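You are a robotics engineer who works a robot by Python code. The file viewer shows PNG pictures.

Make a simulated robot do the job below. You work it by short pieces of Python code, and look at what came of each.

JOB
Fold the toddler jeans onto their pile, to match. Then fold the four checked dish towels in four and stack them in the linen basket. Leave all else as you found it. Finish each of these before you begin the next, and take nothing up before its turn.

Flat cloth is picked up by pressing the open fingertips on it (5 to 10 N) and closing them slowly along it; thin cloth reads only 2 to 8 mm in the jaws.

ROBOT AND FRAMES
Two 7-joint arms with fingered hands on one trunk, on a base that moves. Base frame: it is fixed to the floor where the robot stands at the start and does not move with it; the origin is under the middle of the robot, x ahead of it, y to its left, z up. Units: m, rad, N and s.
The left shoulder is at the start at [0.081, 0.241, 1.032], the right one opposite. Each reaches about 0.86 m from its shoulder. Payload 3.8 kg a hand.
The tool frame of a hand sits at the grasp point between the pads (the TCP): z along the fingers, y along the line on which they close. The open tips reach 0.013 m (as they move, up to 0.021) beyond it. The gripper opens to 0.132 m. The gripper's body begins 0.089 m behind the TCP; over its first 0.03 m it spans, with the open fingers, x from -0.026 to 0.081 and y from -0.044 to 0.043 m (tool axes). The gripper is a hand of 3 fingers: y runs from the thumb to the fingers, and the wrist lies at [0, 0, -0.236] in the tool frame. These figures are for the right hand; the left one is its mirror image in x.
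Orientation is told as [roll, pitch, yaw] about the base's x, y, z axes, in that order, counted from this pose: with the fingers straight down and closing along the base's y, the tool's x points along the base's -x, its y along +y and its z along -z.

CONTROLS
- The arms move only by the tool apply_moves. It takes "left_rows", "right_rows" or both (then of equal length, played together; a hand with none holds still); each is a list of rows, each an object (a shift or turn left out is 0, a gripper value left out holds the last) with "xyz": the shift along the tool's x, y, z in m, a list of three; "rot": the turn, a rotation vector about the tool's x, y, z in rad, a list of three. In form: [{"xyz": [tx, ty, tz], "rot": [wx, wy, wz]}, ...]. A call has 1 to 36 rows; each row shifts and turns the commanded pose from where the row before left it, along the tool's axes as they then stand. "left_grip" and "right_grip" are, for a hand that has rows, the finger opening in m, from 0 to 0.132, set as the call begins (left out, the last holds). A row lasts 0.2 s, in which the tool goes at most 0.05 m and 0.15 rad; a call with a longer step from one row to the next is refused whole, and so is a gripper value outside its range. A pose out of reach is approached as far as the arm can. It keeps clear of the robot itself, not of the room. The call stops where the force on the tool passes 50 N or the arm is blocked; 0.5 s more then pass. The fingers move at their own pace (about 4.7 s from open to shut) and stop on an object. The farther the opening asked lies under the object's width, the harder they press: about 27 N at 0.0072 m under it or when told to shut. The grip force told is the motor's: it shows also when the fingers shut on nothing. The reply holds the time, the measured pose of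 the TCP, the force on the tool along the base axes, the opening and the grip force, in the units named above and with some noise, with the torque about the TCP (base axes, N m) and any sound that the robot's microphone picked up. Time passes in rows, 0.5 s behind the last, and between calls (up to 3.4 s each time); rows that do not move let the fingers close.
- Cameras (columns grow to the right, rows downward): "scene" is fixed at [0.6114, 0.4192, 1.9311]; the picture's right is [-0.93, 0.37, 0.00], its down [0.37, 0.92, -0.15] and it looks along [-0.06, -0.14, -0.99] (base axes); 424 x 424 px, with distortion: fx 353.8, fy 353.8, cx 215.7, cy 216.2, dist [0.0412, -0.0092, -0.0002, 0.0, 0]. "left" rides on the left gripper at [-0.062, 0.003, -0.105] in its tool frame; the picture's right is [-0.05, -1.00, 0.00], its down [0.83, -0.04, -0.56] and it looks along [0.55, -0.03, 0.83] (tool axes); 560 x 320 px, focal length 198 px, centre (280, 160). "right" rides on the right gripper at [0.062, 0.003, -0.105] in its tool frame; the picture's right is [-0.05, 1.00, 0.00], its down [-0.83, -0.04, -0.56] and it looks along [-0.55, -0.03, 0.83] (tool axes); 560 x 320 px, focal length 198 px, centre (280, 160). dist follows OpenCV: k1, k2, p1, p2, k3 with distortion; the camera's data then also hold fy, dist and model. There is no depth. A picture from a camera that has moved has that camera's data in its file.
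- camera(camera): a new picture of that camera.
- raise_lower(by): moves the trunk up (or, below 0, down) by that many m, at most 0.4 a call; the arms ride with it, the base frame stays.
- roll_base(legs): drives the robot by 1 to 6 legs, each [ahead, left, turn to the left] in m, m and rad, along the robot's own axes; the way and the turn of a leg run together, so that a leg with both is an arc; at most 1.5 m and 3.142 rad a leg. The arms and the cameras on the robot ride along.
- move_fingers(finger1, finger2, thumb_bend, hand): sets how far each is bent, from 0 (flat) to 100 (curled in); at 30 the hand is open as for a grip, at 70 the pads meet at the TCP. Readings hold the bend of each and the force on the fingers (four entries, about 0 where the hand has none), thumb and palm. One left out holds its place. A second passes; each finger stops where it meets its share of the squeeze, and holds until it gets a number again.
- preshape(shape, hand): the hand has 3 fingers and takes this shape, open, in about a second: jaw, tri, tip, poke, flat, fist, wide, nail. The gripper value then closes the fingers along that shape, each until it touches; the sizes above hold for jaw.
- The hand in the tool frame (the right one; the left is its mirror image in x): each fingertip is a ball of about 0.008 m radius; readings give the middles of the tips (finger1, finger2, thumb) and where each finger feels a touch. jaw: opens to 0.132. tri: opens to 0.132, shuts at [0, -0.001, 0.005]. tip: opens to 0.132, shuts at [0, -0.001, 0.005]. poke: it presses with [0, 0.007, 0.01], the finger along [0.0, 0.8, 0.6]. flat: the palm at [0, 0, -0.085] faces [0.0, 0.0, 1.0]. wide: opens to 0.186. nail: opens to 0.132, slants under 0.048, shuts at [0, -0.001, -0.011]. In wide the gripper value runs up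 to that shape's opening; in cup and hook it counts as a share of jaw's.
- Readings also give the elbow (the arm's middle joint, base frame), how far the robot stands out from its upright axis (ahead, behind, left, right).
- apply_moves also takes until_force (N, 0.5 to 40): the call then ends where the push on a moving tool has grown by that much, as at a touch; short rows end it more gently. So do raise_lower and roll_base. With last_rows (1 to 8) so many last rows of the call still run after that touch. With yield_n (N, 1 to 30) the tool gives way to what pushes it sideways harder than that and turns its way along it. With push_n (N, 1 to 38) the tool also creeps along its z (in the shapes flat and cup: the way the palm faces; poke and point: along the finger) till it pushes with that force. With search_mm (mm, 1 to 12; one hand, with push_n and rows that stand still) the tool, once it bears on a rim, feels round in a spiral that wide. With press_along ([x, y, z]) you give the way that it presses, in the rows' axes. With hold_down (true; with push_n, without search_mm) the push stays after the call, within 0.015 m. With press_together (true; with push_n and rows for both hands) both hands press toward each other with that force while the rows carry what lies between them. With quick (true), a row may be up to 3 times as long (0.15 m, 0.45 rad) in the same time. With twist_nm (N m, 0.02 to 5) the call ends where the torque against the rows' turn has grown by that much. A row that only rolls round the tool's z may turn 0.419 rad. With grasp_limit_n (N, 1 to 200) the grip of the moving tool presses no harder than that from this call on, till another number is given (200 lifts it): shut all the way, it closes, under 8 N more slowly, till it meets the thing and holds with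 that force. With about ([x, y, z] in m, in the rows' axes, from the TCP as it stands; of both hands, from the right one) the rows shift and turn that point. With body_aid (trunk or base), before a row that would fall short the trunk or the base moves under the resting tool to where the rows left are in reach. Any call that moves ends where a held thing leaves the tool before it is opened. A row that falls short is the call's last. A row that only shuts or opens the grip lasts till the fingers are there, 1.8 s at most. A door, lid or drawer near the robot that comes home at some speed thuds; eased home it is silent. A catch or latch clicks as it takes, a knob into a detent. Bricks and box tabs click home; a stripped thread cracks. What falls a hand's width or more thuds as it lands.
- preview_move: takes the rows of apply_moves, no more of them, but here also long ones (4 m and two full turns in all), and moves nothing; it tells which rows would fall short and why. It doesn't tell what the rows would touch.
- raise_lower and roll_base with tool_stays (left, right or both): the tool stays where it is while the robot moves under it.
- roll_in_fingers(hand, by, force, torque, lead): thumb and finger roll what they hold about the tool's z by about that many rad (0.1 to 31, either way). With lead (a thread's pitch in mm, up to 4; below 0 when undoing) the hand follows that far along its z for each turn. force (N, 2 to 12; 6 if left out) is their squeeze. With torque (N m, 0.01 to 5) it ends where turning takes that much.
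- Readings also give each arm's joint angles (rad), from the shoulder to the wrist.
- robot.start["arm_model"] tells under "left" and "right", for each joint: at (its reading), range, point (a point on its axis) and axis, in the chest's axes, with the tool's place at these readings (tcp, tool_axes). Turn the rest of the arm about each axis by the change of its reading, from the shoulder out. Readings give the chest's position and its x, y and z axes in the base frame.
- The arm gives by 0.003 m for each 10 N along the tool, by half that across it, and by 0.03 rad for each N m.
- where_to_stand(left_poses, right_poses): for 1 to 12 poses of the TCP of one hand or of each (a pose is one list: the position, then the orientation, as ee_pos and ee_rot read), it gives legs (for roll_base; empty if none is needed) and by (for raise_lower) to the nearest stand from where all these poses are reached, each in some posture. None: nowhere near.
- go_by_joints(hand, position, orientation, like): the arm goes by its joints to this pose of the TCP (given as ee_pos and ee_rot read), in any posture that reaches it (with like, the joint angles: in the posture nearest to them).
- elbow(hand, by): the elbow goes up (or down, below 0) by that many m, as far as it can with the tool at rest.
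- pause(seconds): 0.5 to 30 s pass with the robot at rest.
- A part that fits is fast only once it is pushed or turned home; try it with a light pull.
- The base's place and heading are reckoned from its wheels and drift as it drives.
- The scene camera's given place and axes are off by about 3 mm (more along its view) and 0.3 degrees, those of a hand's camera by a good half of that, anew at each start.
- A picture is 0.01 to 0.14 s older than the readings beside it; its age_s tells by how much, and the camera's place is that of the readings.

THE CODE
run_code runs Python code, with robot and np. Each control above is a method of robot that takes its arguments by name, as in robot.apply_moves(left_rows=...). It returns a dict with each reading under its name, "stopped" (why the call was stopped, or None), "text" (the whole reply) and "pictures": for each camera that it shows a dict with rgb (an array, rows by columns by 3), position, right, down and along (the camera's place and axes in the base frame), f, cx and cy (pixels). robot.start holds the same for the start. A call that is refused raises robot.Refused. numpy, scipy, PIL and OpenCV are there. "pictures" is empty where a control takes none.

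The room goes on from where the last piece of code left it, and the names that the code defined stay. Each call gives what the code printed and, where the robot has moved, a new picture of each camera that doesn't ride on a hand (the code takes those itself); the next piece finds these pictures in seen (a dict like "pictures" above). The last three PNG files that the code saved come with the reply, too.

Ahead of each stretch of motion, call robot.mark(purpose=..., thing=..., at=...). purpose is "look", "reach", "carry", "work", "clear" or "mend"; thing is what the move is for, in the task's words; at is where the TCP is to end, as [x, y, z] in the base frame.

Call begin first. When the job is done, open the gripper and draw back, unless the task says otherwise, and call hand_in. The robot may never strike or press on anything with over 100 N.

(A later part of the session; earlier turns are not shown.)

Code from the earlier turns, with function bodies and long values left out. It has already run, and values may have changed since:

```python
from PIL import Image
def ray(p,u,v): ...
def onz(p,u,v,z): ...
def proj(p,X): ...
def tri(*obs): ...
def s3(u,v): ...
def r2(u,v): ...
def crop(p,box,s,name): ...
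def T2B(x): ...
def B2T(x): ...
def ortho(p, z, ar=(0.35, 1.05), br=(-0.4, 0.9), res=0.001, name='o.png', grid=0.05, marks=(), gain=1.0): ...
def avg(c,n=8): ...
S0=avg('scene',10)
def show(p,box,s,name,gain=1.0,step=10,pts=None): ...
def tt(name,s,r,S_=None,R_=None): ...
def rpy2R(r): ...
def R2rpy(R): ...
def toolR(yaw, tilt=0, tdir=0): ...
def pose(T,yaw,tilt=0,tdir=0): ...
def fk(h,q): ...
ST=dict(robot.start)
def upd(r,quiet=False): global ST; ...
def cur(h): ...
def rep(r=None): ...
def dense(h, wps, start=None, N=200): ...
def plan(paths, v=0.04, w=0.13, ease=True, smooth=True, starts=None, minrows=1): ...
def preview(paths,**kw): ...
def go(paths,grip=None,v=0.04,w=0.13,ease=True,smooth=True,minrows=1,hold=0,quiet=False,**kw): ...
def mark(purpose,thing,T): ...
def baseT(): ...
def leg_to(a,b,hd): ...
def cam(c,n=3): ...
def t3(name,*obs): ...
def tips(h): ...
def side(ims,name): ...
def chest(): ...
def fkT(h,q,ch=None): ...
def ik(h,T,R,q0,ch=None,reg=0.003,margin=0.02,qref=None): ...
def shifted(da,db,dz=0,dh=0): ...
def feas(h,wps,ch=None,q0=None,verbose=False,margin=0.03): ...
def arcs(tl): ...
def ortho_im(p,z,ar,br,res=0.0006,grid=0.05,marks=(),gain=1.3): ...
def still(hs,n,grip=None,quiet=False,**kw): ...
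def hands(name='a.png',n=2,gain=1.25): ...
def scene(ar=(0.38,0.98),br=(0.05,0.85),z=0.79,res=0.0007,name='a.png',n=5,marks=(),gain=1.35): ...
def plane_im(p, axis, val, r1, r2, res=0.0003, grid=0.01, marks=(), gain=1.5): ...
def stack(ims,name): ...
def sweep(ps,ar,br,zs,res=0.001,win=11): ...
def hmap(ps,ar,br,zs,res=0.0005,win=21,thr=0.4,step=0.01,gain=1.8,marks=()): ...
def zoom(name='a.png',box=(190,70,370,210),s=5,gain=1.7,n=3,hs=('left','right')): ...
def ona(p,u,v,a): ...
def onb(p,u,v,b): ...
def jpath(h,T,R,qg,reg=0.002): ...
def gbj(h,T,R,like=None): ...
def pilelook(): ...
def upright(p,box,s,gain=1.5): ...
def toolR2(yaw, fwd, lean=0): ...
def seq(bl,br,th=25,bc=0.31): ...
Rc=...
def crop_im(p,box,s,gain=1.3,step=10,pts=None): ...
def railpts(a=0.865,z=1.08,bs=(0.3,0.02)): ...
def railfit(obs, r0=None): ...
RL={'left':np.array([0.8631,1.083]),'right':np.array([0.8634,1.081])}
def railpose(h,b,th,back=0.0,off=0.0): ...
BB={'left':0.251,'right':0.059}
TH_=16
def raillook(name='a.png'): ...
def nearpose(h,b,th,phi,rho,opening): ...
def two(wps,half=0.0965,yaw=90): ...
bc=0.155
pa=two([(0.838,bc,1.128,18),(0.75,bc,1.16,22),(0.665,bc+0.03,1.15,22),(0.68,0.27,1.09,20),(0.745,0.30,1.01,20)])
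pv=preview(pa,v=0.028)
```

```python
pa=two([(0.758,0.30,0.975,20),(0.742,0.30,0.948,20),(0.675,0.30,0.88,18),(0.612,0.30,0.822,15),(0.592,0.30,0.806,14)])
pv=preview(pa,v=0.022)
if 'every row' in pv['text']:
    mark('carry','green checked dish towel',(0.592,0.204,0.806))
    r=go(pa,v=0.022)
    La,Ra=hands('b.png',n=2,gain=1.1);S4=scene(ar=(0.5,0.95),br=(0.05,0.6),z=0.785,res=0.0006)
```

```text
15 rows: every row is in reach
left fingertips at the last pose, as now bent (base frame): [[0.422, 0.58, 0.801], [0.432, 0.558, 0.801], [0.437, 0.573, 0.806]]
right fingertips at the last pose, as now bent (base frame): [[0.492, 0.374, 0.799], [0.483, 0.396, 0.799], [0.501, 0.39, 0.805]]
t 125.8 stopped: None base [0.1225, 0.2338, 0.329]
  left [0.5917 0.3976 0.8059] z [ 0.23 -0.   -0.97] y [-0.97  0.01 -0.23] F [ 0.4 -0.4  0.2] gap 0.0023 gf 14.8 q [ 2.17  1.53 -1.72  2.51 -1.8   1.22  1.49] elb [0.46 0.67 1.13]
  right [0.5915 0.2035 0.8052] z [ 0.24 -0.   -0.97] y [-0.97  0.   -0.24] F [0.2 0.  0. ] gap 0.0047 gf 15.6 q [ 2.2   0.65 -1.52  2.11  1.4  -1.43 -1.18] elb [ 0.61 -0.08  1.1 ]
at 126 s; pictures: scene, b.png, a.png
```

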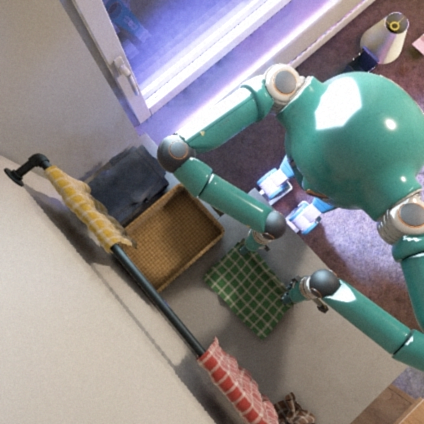

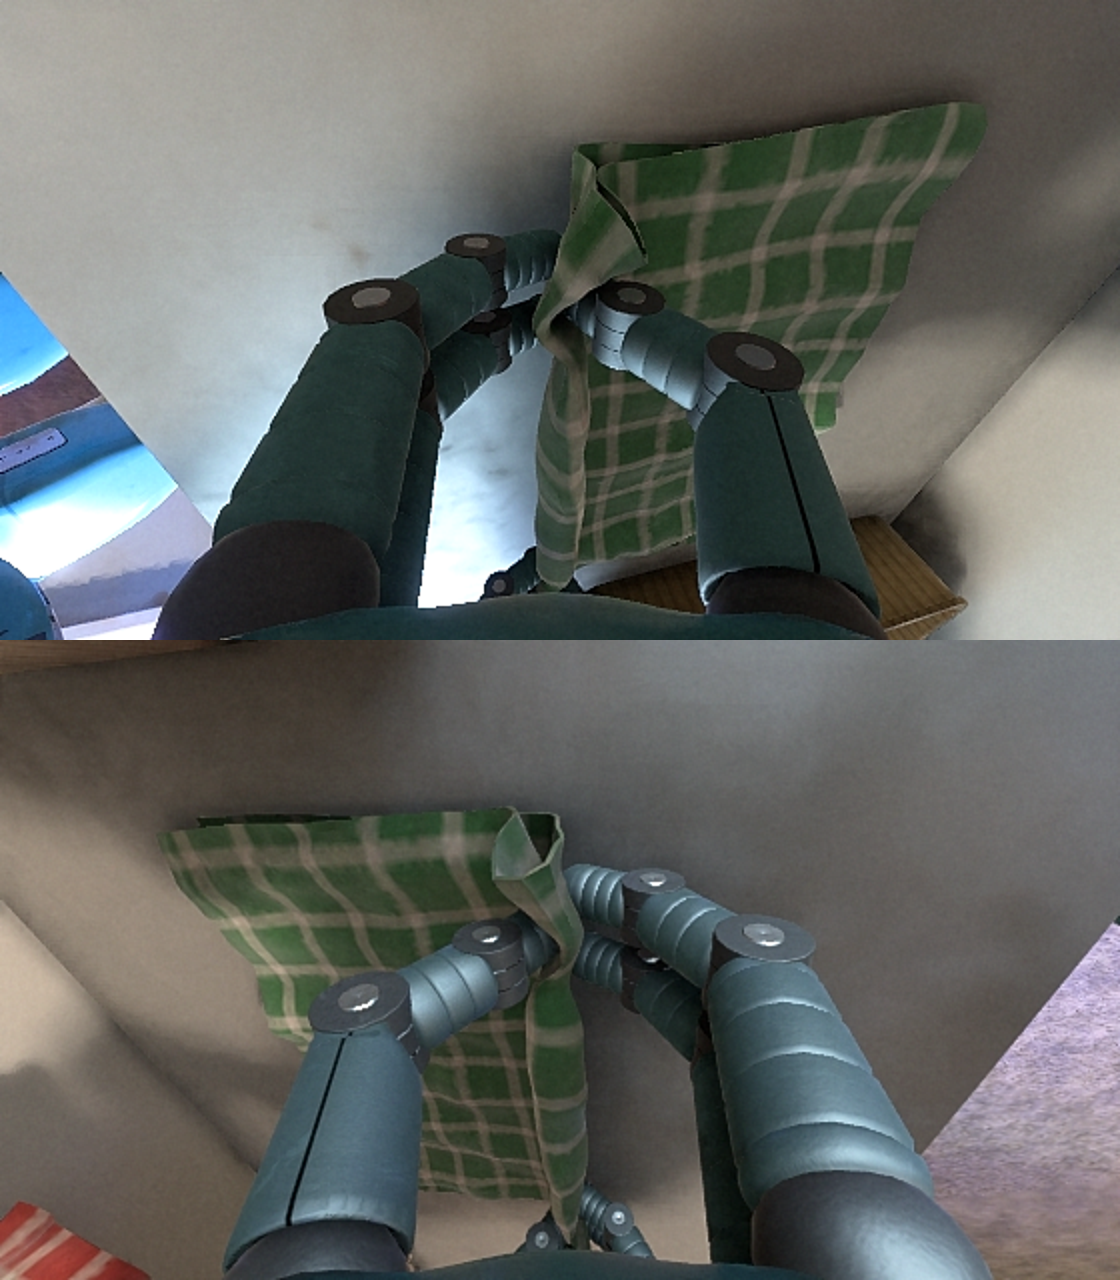

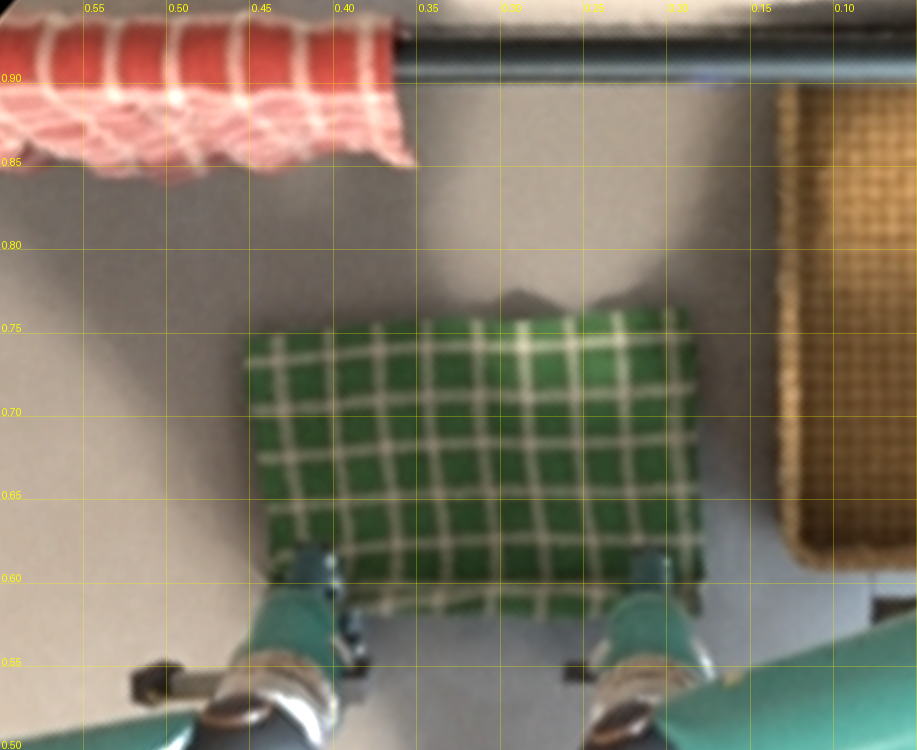

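```python
mark('clear','green checked dish towel',(0.572,0.204,0.805))
pa=two([(0.570,0.30,0.804,2)])
r=go(pa,v=0.005,w=0.05,ease=False,grip={'left':0.04,'right':0.04},hold=2)
La,Ra=hands('b.png',n=2,gain=1.1)
```

```text
t 127.5 stopped: None base [0.1225, 0.2338, 0.329]
  left [0.5701 0.3961 0.8044] z [ 0.04  0.   -1.  ] y [-1.    0.   -0.04] F [0.5 0.  0.1] gap 0.041 gf 0.0 q [ 2.21  1.5  -1.74  2.42 -1.55  1.24  1.36] elb [0.47 0.67 1.13]
  right [0.5703 0.2034 0.8038] z [ 0.04  0.   -1.  ] y [-1.   -0.   -0.04] F [0.1 0.2 0.2] gap 0.0399 gf 0.0 q [ 2.15  0.67 -1.46  2.04  1.6  -1.41 -1.31] elb [ 0.61 -0.09  1.09]
at 127 s; pictures: scene, b.png
```

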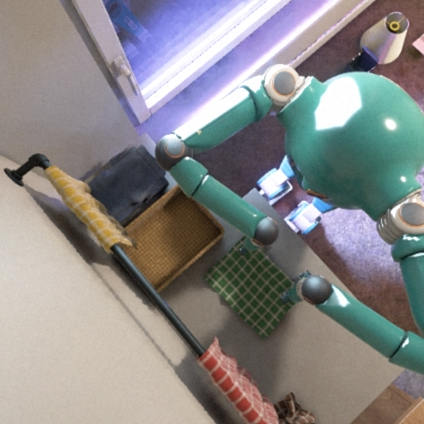

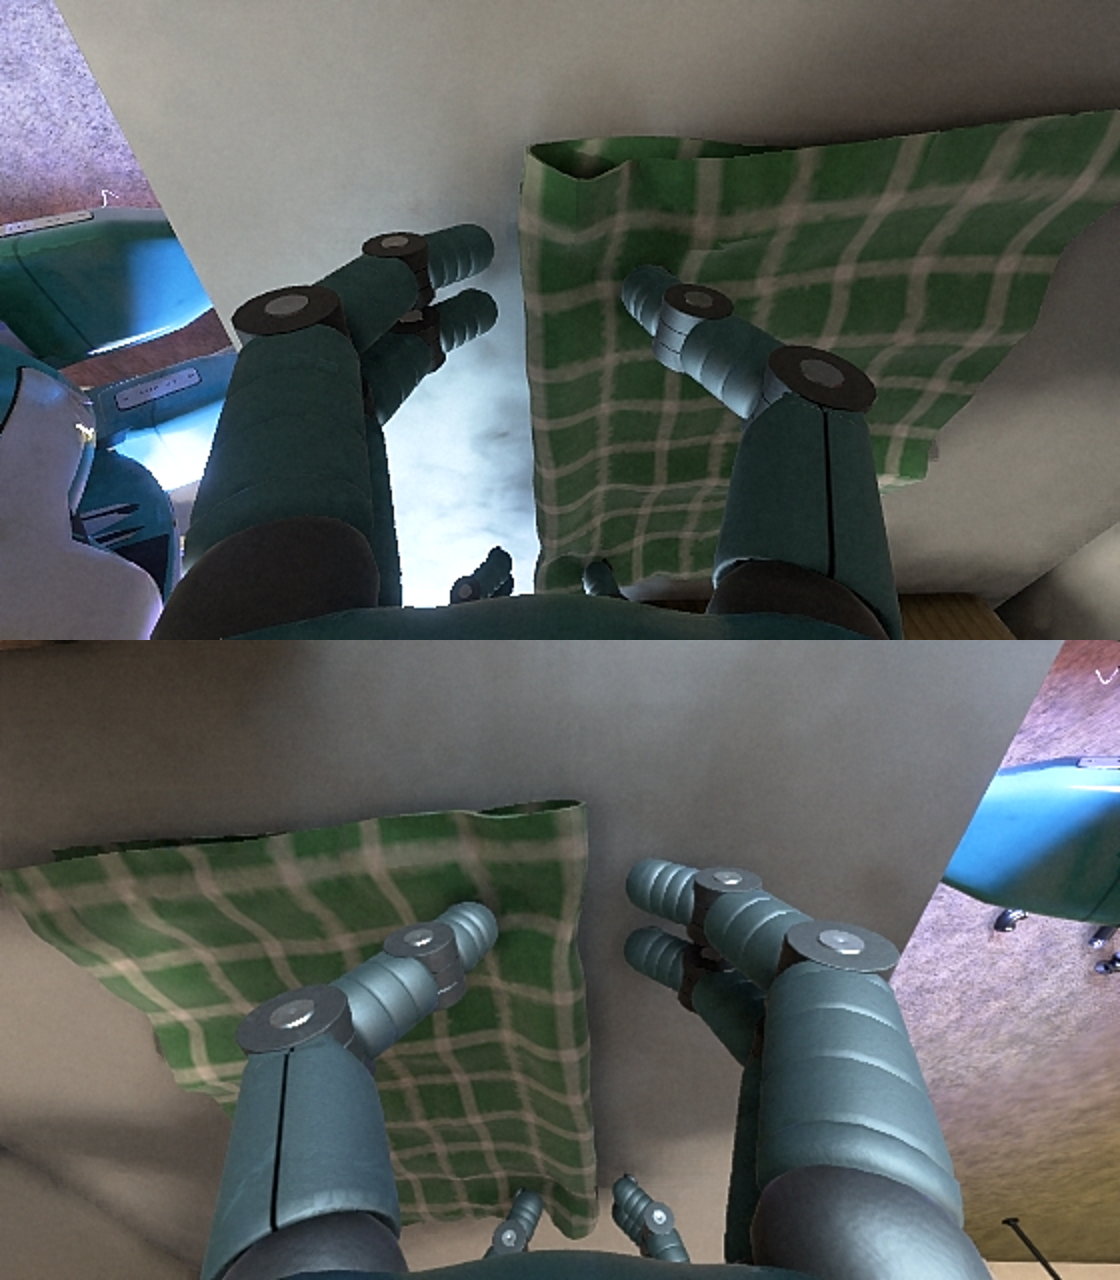

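```python
S4=avg('scene',8);La=cam('left',3);Ra=cam('right',3)
ar=(0.52,0.80);br=(0.14,0.49)
I=[ortho_im(p,0.785,ar,br,0.0006,grid=0.02,gain=g) for p,g in ((S4,1.5),(La,1.7),(Ra,1.6))]
K=Image.new('RGB',(I[0].width*2,I[0].height*2));K.paste(I[0],(0,0));K.paste(I[1],(0,I[0].height));K.paste(I[2],(I[0].width,I[0].height));K.save('a.png')
```

```text
at 127 s; pictures: a.png
```

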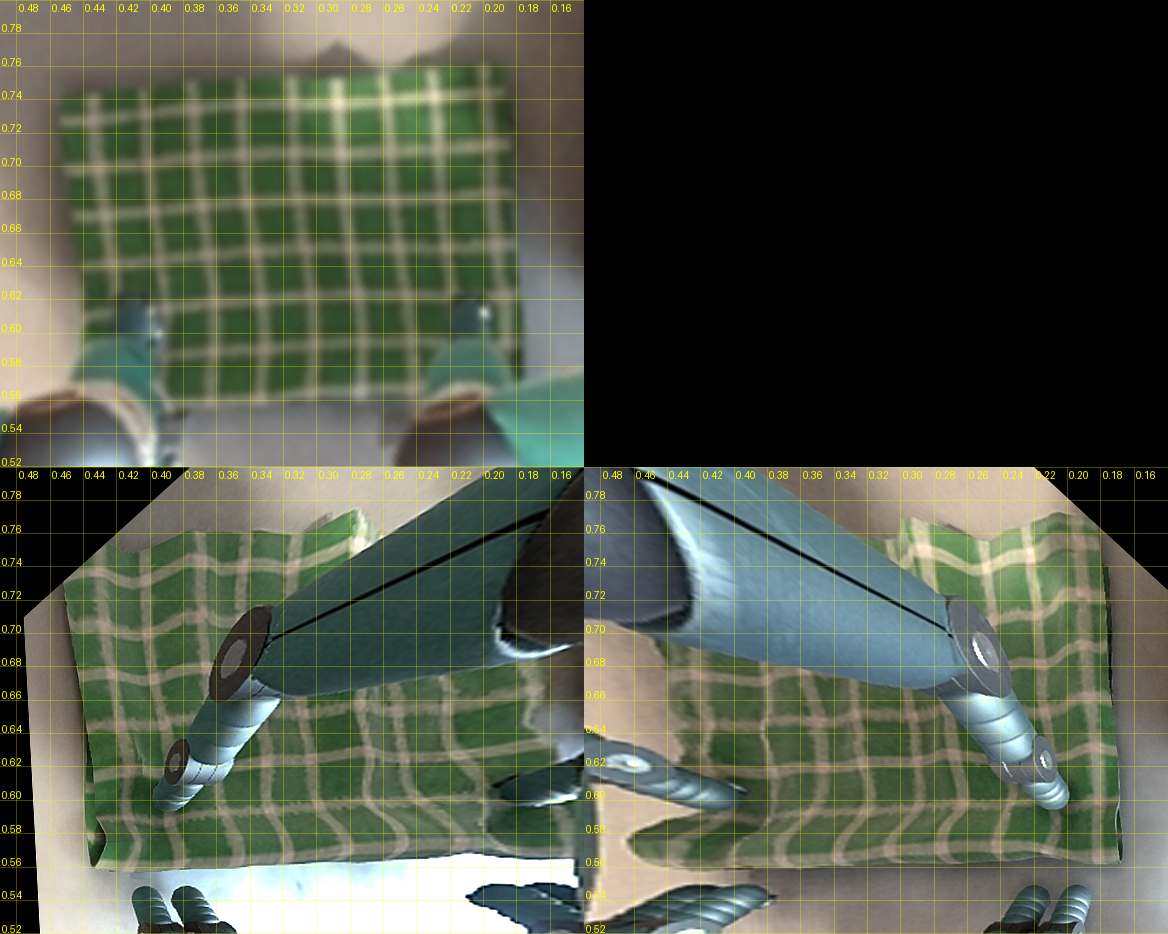

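```python
def to_mid(pn,pf,thing,via=None,zc=0.801):
    pn=np.array(pn);pf=np.array(pf);d=pf-pn;yaw=np.degrees(np.arctan2(d[1],d[0]));l=cur('left')[0];r_=cur('right')[0]
    pa={'left':[((l[0]*0.7+pf[0]*0.3,l[1]*0.9+pf[1]*0.1,0.845),toolR(70)),((pf[0]-0.003,pf[1]+0.008,0.832),toolR(yaw)),((pf[0],pf[1],zc),toolR(yaw))],
        'right':[((r_[0],r_[1]*0.9+pn[1]*0.1,0.845),toolR(70)),((pn[0],pn[1]-0.01,0.832),toolR(yaw)),((pn[0],pn[1],zc),toolR(yaw))]}
    pv=preview(pa,v=0.03)
    if 'every row' not in pv['text']: return None
    mark('reach',thing,(pn[0],pn[1],zc));go(pa,v=0.03,grip={'left':0.04,'right':0.04},quiet=True)
    return still(['left','right'],5,push_n=6)
r=to_mid((0.589,0.3045),(0.729,0.3157),'green checked dish towel')
La,Ra=hands('b.png',n=2,gain=1.2)
```

```text
15 rows: every row is in reach
left fingertips at the last pose, as now bent (base frame): [[0.586, 0.57, 0.796], [0.565, 0.56, 0.795], [0.598, 0.513, 0.797]]
right fingertips at the last pose, as now bent (base frame): [[0.436, 0.503, 0.796], [0.458, 0.512, 0.796], [0.47, 0.455, 0.797]]
t 132.3 stopped: None base [0.1225, 0.2338, 0.329]
  left [0.7293 0.3166 0.7982] z [ 0.  0. -1.] y [-0.08  1.   -0.  ] F [-0.4  1.2  7. ] gap 0.0391 gf 0.0 q [ 2.13  1.04 -1.62  1.7  -1.41  1.32 -0.39] elb [0.57 0.56 1.1 ]
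  right [0.5888 0.3041 0.7953] z [-0.  0. -1.] y [-0.09  1.    0.  ] F [ 0.5 -0.8  6. ] gap 0.04 gf 0.0 q [ 2.24  0.38 -1.53  1.62  1.71 -1.36  0.05] elb [0.6  0.01 1.09]
at 132 s; pictures: scene, b.png
```

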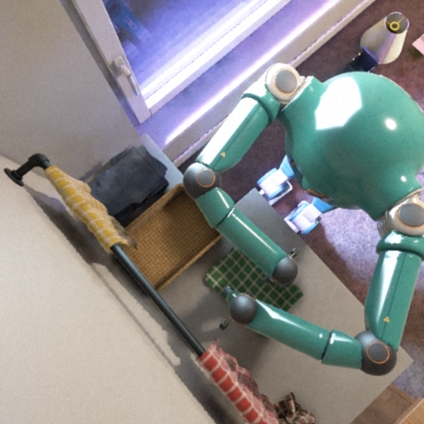

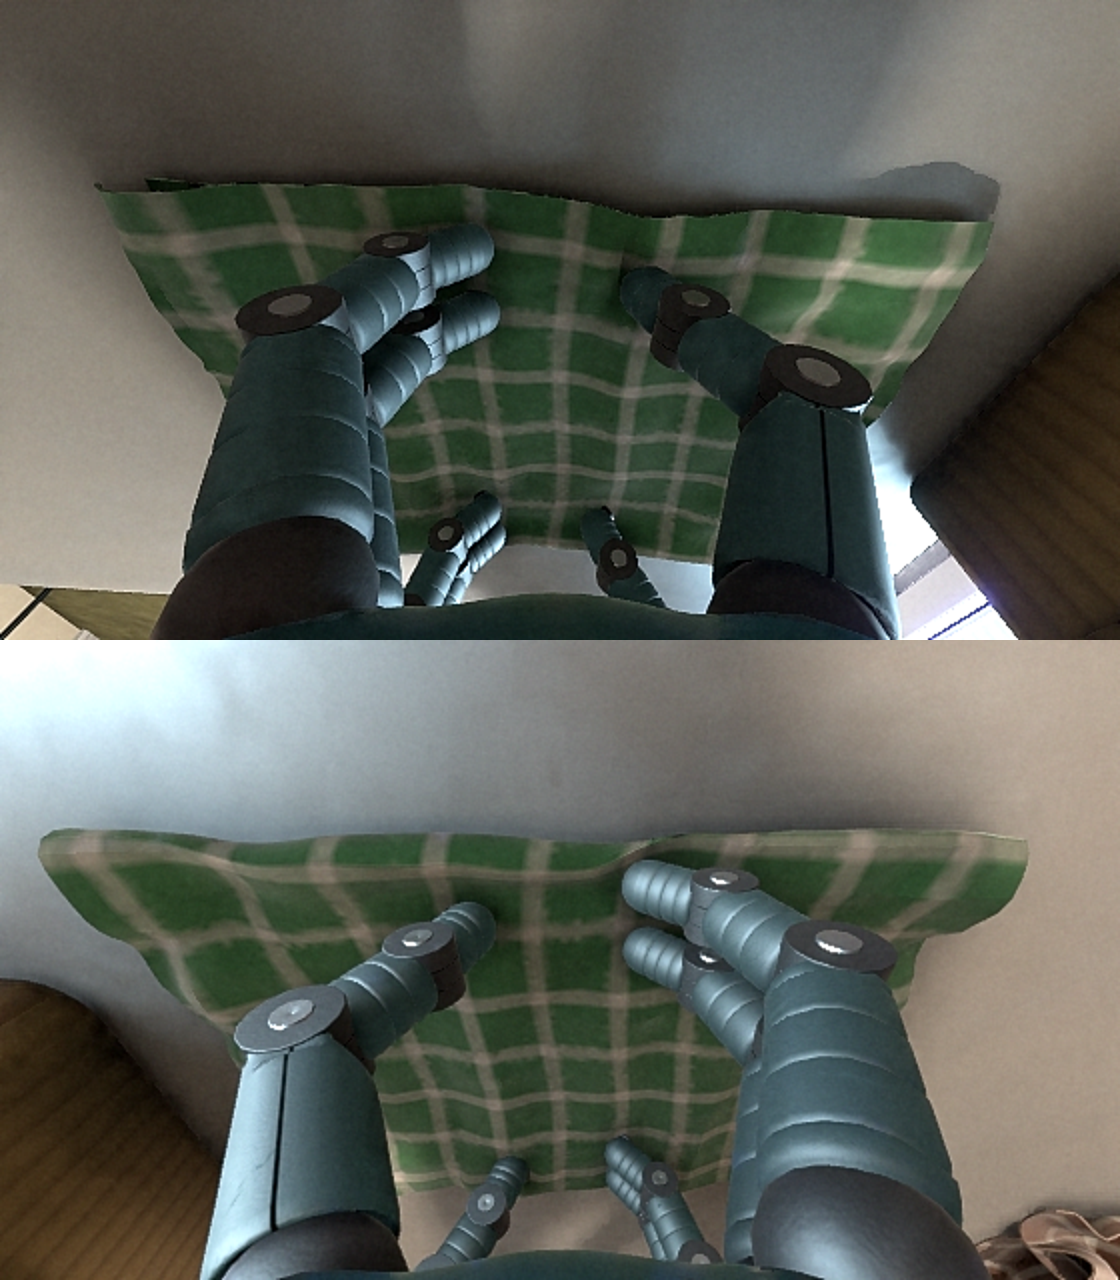

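```python
mark('work','green checked dish towel',cur('right')[0])
r=still(['left','right'],9,grip={'left':0.0,'right':0.0},push_n=6,grasp_limit_n=15)
La,Ra=hands('b.png',n=2,gain=1.2)
S4=avg('scene',5)
for nm,uv in [('NL',(223.5,231)),('NR',(181,184))]: print(nm,B2T(onz(S0,*uv,0.857)))
ortho_im(Rc,0.785,(0.58,0.95),(-0.1,0.2),0.0005,grid=0.02).save('a.png')
```

```text
t 136.3 stopped: None base [0.1225, 0.2338, 0.329]
  left [0.729  0.3164 0.7989] z [ 0.01 -0.   -1.  ] y [-0.08  1.   -0.  ] F [-1.5  0.2  5.9] gap 0.0 gf 14.7 q [ 2.13  1.04 -1.61  1.71 -1.41  1.32 -0.39] elb [0.57 0.56 1.1 ]
  right [0.5894 0.3051 0.7956] z [ 0.  0. -1.] y [-0.09  1.    0.  ] F [1.4 0.7 5.4] gap 0.0 gf 14.8 q [ 2.24  0.37 -1.52  1.62  1.71 -1.36  0.05] elb [0.6  0.01 1.09]
NL [0.6209 0.1259 0.857 ]
NR [ 0.6238 -0.0713  0.857 ]
at 136 s; pictures: scene, b.png, a.png
```

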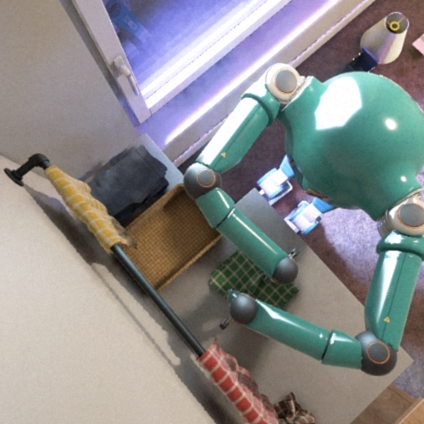

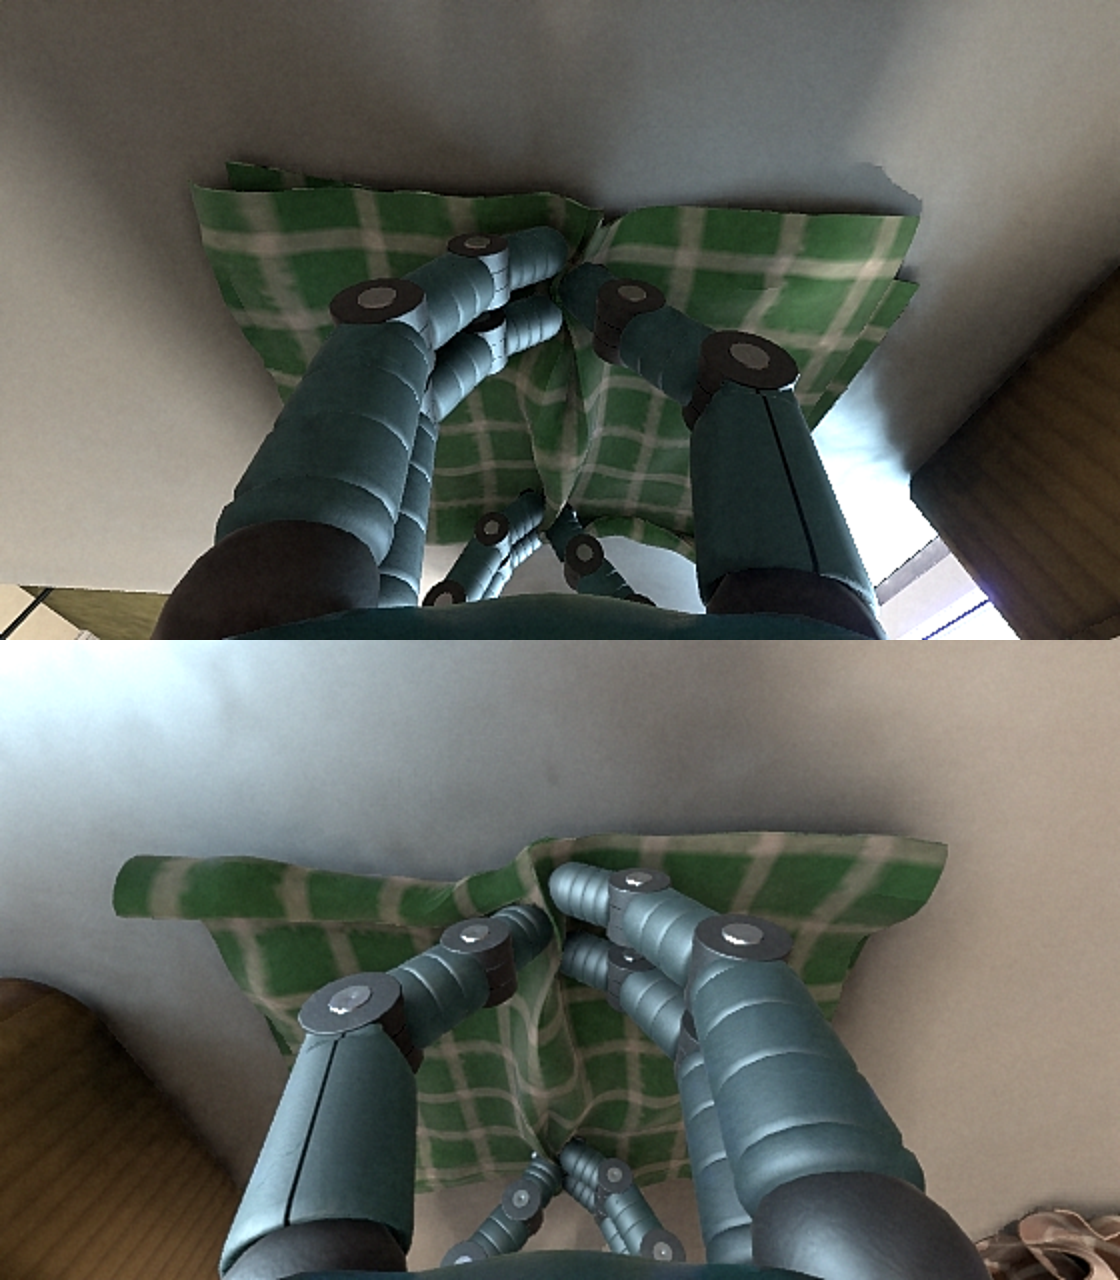

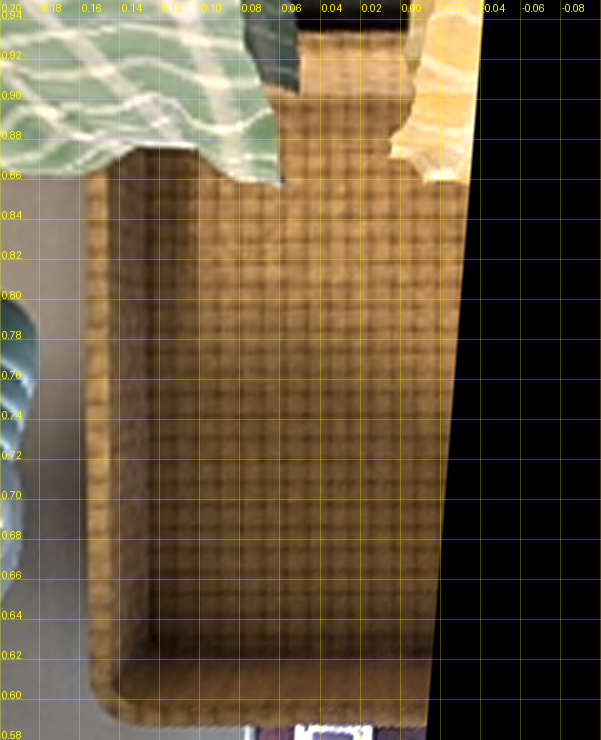

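```python
print(ST['left_fingertips'],ST['right_fingertips'])
l=cur('left')[0];r_=cur('right')[0]
mark('carry','green checked dish towel',r_+[0,0,0.05])
r=go({'left':[(l+[-0.001,0,0.05],None)],'right':[(r_+[0.001,0,0.053],None)]},v=0.015)
La,Ra=hands('b.png',n=2,gain=1.4)
```

```text
[[-0.0121, 0.0056, 0.0065], [0.0124, 0.0057, 0.004], [-0.0004, -0.0095, 0.0037]] [[0.0119, 0.0054, 0.0062], [-0.0113, 0.0055, 0.006], [0.0004, -0.0111, 0.0036]]
t 137.9 stopped: None base [0.1225, 0.2338, 0.329]
  left [0.7285 0.3169 0.8461] z [ 0. -0. -1.] y [-0.08  1.   -0.  ] F [-0.2  0.1 -0.2] gap 0.0 gf 14.7 q [ 2.19  1.07 -1.57  1.7  -1.35  1.41 -0.41] elb [0.56 0.57 1.12]
  right [0.5906 0.3039 0.8451] z [-0. -0. -1.] y [-0.08  1.   -0.  ] F [0.2 0.3 0. ] gap 0.0 gf 15.2 q [ 2.3   0.4  -1.45  1.62  1.78 -1.44  0.03] elb [0.6  0.01 1.12]
at 138 s; pictures: scene, b.png
```

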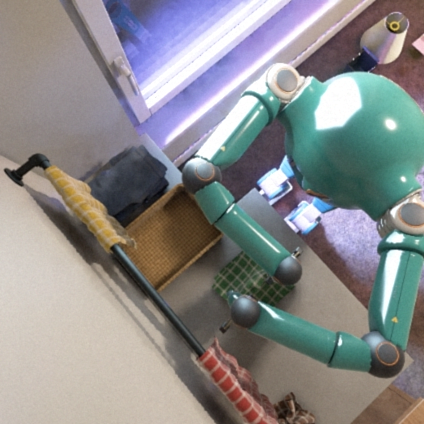

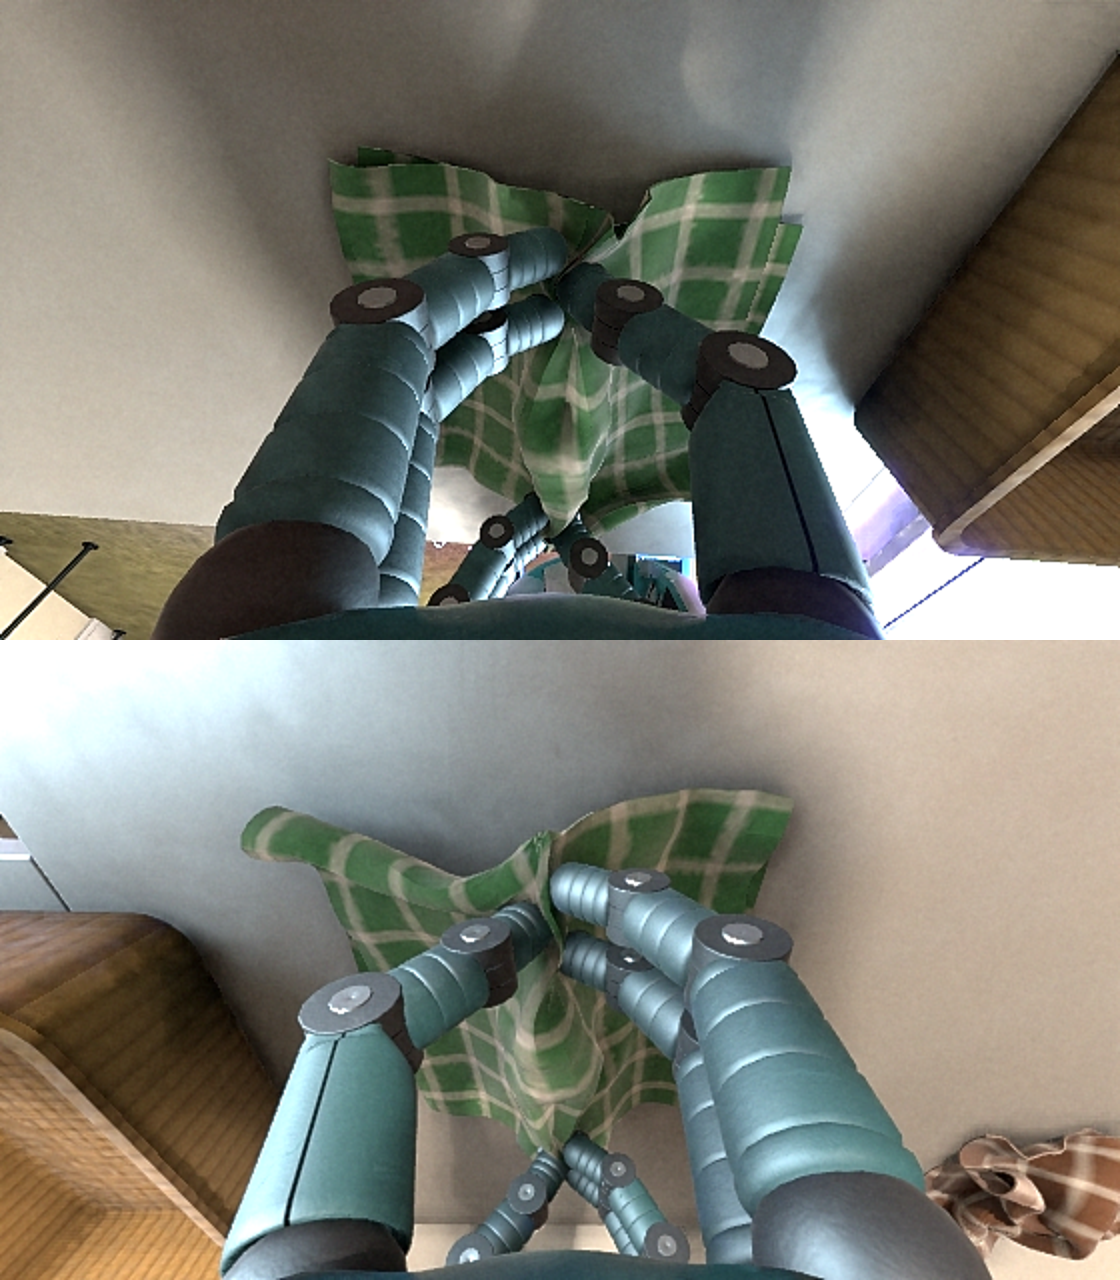

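```python
def intool(u,v,x):
    o=np.array([0.062,0.003,-0.105]);d=np.array([-0.05,1,0])*(u-280)/198+np.array([-0.83,-0.04,-0.56])*(v-160)/198+np.array([-0.55,-0.03,0.83]);return o+d*(x-o[0])/d[0]
print('closed thumb',intool(237.5,147,0.01),intool(175,180,0.012),'finger',intool(319,120,0.021),intool(370,147,0.023))
print('0.04 thumb',intool(209,149,0.01),intool(145,187,0.012),'finger',intool(362,120,0.021),intool(421,151,0.023))
def handpts(T,R,op,h):
    s=op/0.04;m=1 if h=='right' else -1;out=[]
    for x,sg in ((0,-1),(0.012,1),(-0.012,1)):
        for (y0,z0,y1,z1,r) in ((0.008,0.005,0.028,0.005,0.008),(0.022,-0.012,0.038,-0.014,0.012),(0.043,-0.04,0.054,-0.044,0.015),(0.025,-0.09,0.025,-0.09,0.02)):
            out.append((x,sg*(y0+(y1-y0)*s),z0+(z1-z0)*s,r))
    out+=[(0.068*m,0,-0.11,0.018),(-0.04*m,0,-0.12,0.015),(0,0,-0.13,0.04),(0,0,-0.236,0.05)]
    out=np.array(out);return np.array(T)+B2T(out[:,:3]@R.T),out[:,3]
def basket_clear(T,R,op,h):
    X,r=handpts(T,R,op,h);best=1
    for p,rr in zip(X,r):
        zz=min(p[2],0.857);f=(zz-0.785)/0.072
        d=min(p[0]-(0.632-0.007*f),(0.895+0.003*f)-p[0],p[1]-(-0.06-0.008*f),(0.113+0.008*f)-p[1])
        if d<0: d=max(-d-0.012,0)
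        best=min(best,np.hypot(d,max(p[2]-0.857,0))-rr)
    return round(best,4)
def bask(b,z,lean,k=1.0,an=0.693,af=0.831):
    return {'left':((af,b,z),toolR2(0,33*k,lean)),'right':((an,b,z),toolR2(0,27*k,lean))}
W=[bask(0.11,1.0,-4),bask(0.10,0.905,-8),bask(0.055,0.858,-12),bask(0.012,0.82,-16),bask(0.0,0.812,-18),bask(-0.008,0.812,-18)]
for w,op in zip(W,(0,0,0,0,0,0.024)): print([basket_clear(*w[h],op,h) for h in w], [handpts(*w[h],op,h)[0][12].round(3) for h in w])
l=cur('left')[0];r_=cur('right')[0]
pa={'left':[((0.735,0.30,0.92),toolR2(3,12)),((0.77,0.23,0.995),toolR2(0,28))]+[w['left'] for w in W],'right':[((0.597,0.29,0.92),toolR2(3,10)),((0.632,0.23,0.995),toolR2(0,23))]+[w['right'] for w in W]}
_=preview(pa,v=0.028)
```

```text
closed thumb [ 0.01  -0.023 -0.012] [ 0.012  -0.0435 -0.0413] finger [ 0.021   0.0213 -0.0064] [ 0.023   0.0351 -0.0398]
0.04 thumb [ 0.01   -0.0383 -0.0129] [ 0.012  -0.054  -0.0451] finger [ 0.021   0.0429 -0.0091] [ 0.023   0.0517 -0.0441]
[np.float64(0.1238), np.float64(0.1246)] [array([0.828, 0.119, 1.129]), array([0.582, 0.115, 1.067])]
[np.float64(0.0311), np.float64(0.0318)] [array([0.828, 0.118, 1.033]), array([0.582, 0.109, 0.971])]
[np.float64(0.011), np.float64(0.0129)] [array([0.828, 0.082, 0.984]), array([0.582, 0.069, 0.924])]
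[np.float64(0.0334), np.float64(0.0124)] [array([0.828, 0.048, 0.944]), array([0.582, 0.031, 0.885])]
[np.float64(0.0225), np.float64(0.0046)] [array([0.828, 0.04 , 0.935]), array([0.582, 0.021, 0.876])]
[np.float64(0.0092), np.float64(0.0046)] [array([0.828, 0.032, 0.935]), array([0.582, 0.013, 0.876])]
22 rows: every row is in reach
left fingertips at the last pose, as now bent (base frame): [[0.799, 0.275, 0.811], [0.781, 0.265, 0.801], [0.794, 0.258, 0.811]]
right fingertips at the last pose, as now bent (base frame): [[0.649, 0.219, 0.799], [0.668, 0.228, 0.811], [0.662, 0.21, 0.811]]
at 138 s; pictures: scene
```

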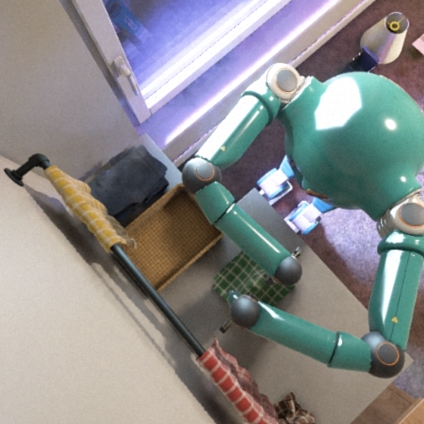

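```python
def bask(b,z,lean,da=0.0,an=0.696,af=0.833):
    return {'left':((af+da,b,z),toolR2(0,34,lean)),'right':((an+da,b,z),toolR2(0,26,lean))}
W=[bask(0.105,0.99,-2,-0.025),bask(0.098,0.93,-5,-0.004)]
pa={'left':[((0.733,0.305,0.925),toolR2(3,10)),((0.77,0.23,0.995),toolR2(0,26))]+[w['left'] for w in W],'right':[((0.596,0.295,0.925),toolR2(3,8)),((0.633,0.23,0.995),toolR2(0,20))]+[w['right'] for w in W]}
pv=preview(pa,v=0.028)
if 'every row' in pv['text']:
    mark('carry','green checked dish towel',W[-1]['right'][0])
    r=go(pa,v=0.028,hold=2)
    La,Ra=hands('b.png',n=2,gain=1.3)
```

```text
16 rows: every row is in reach
left fingertips at the last pose, as now bent (base frame): [[0.763, 0.375, 0.931], [0.743, 0.367, 0.919], [0.757, 0.358, 0.927]]
right fingertips at the last pose, as now bent (base frame): [[0.613, 0.322, 0.918], [0.633, 0.328, 0.929], [0.627, 0.31, 0.926]]
t 141.8 stopped: None base [0.1225, 0.2338, 0.329]
  left [0.8286 0.0985 0.9299] z [ 0.56 -0.07 -0.83] y [-0.    1.   -0.09] F [-2.4  0.4  0.4] gap 0.0 gf 15.3 q [ 2.39  0.56 -1.57  1.4  -1.79  1.25 -0.1 ] elb [0.59 0.4  1.15]
  right [0.6922 0.0975 0.929 ] z [ 0.44 -0.08 -0.9 ] y [ 0.    1.   -0.09] F [ 2.2 -0.2 -1.3] gap 0.0 gf 15.2 q [ 2.38  1.02 -1.49  2.1   1.47 -1.52  0.02] elb [ 0.56 -0.18  1.17]
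at 142 s; pictures: scene, b.png
```

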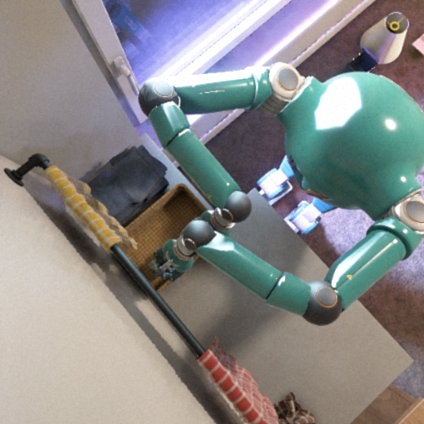

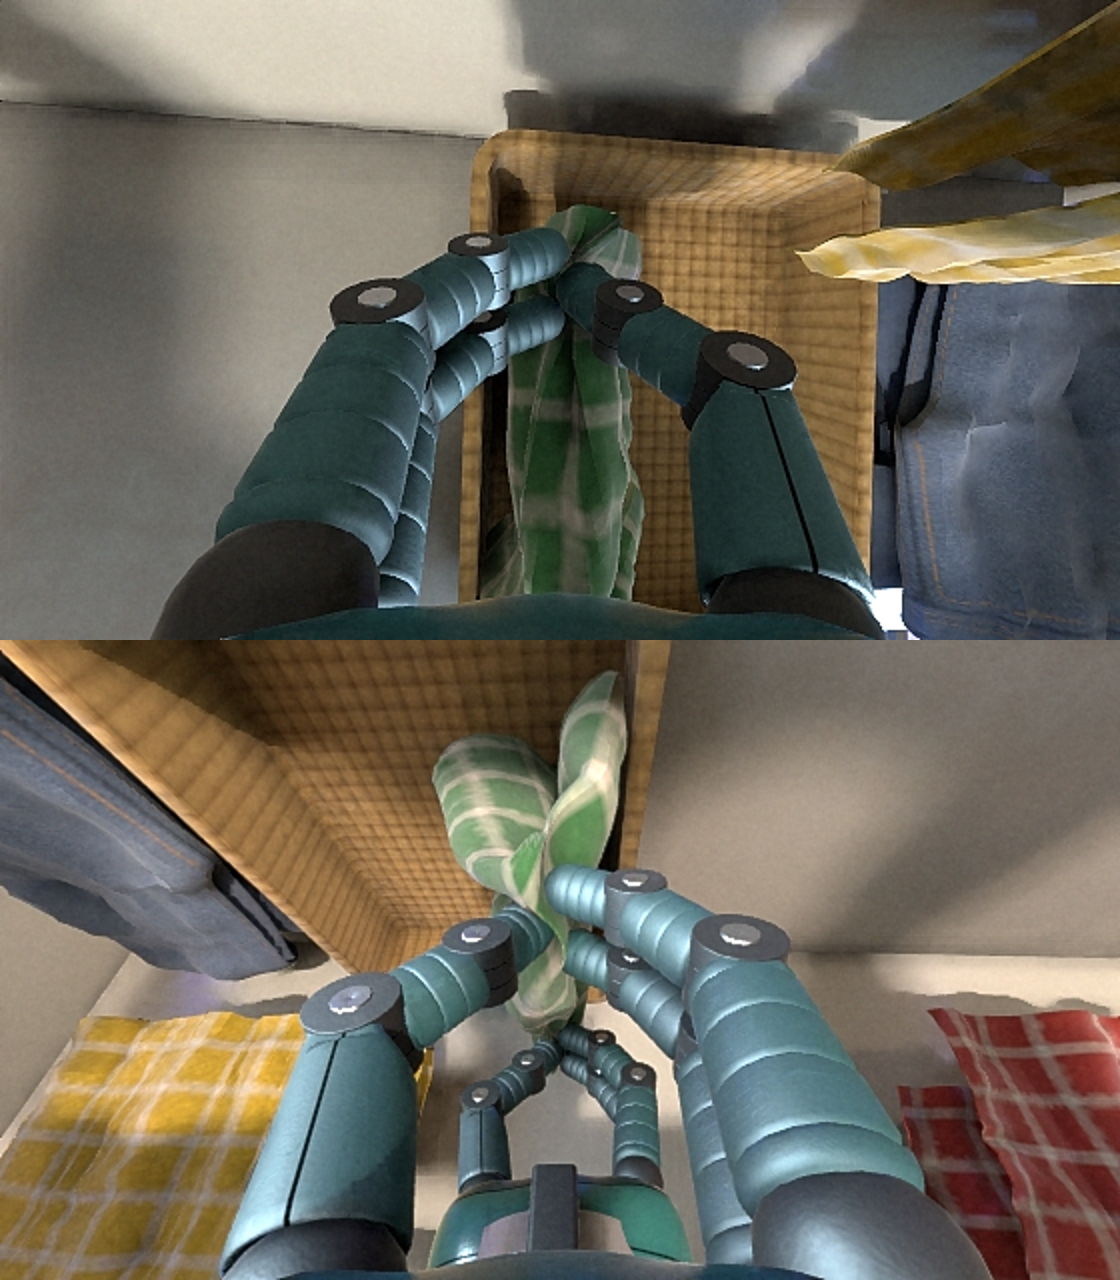

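```python
def bask(b,z,lean,da=0.0,an=0.697,af=0.831):
    return {'left':((af+da,b,z),toolR2(0,34,lean)),'right':((an+da,b,z),toolR2(0,26,lean))}
W=[bask(0.094,0.905,-8),bask(0.05,0.858,-12),bask(0.010,0.822,-16),bask(-0.001,0.815,-18)]
pa={h:[w[h] for w in W] for h in ('left','right')}
pv=preview(pa,v=0.018)
if 'every row' in pv['text']:
    mark('carry','green checked dish towel',W[-1]['right'][0])
    r=go(pa,v=0.018)
    La,Ra=hands('b.png',n=2,gain=1.3)
```

```text
11 rows: every row is in reach
left fingertips at the last pose, as now bent (base frame): [[0.798, 0.281, 0.815], [0.779, 0.27, 0.804], [0.792, 0.264, 0.814]]
right fingertips at the last pose, as now bent (base frame): [[0.65, 0.226, 0.804], [0.67, 0.238, 0.813], [0.663, 0.219, 0.815]]
t 145.1 stopped: None base [0.1225, 0.2338, 0.329]
  left [ 0.8311 -0.0018  0.8151] z [ 0.56 -0.26 -0.79] y [ 0.    0.95 -0.31] F [-1.3  1.3  2. ] gap 0.0 gf 15.4 q [ 2.18  0.31 -1.59  1.2  -2.01  0.98  0.11] elb [0.6  0.34 1.06]
  right [0.6966 0.     0.815 ] z [ 0.44 -0.28 -0.85] y [-0.    0.95 -0.31] F [ 1.1 -0.2 -0.2] gap 0.0 gf 14.4 q [ 2.22  1.1  -1.74  2.22  1.16 -1.51  0.01] elb [ 0.56 -0.21  1.12]
at 145 s; pictures: scene, b.png
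```

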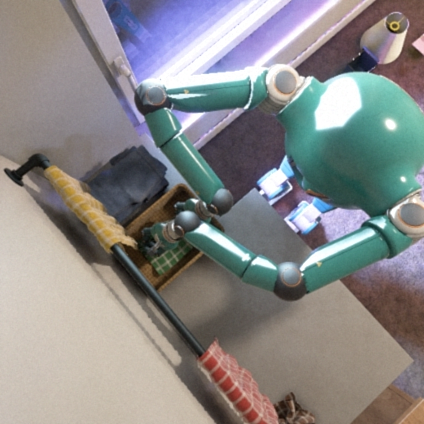

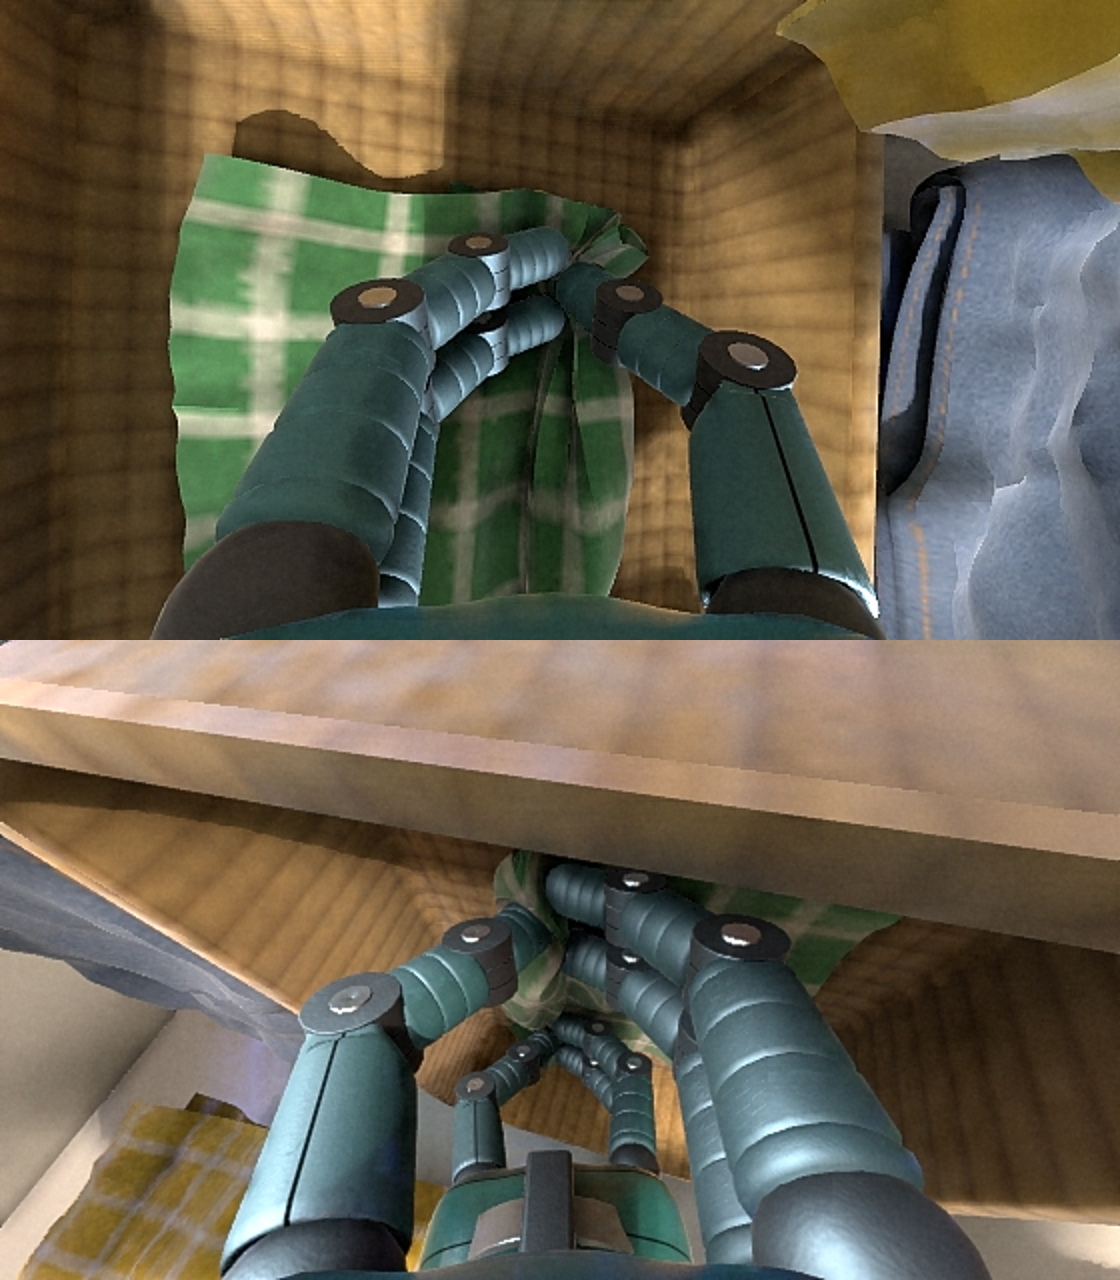

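```python
mark('clear','green checked dish towel',(0.697,-0.01,0.82))
w=bask(-0.011,0.821,-18)
r=go({h:[w[h]] for h in w},v=0.003,ease=False,grip={'left':0.026,'right':0.026},hold=2)
La,Ra=hands('b.png',n=2,gain=1.3)
```

```text
t 146.6 stopped: None base [0.1225, 0.2338, 0.329]
  left [ 0.8314 -0.0107  0.8208] z [ 0.56 -0.26 -0.79] y [ 0.    0.95 -0.31] F [-0.1  0.4 -0.1] gap 0.027 gf 0.1 q [ 2.19  0.29 -1.58  1.16 -2.    0.99  0.09] elb [0.6  0.33 1.07]
  right [ 0.6971 -0.0113  0.8211] z [ 0.44 -0.28 -0.85] y [-0.    0.95 -0.31] F [ 0.4  0.3 -0.3] gap 0.0265 gf 0.0 q [ 2.22  1.14 -1.74  2.23  1.16 -1.51 -0.02] elb [ 0.55 -0.22  1.13]
at 147 s; pictures: scene, b.png
```

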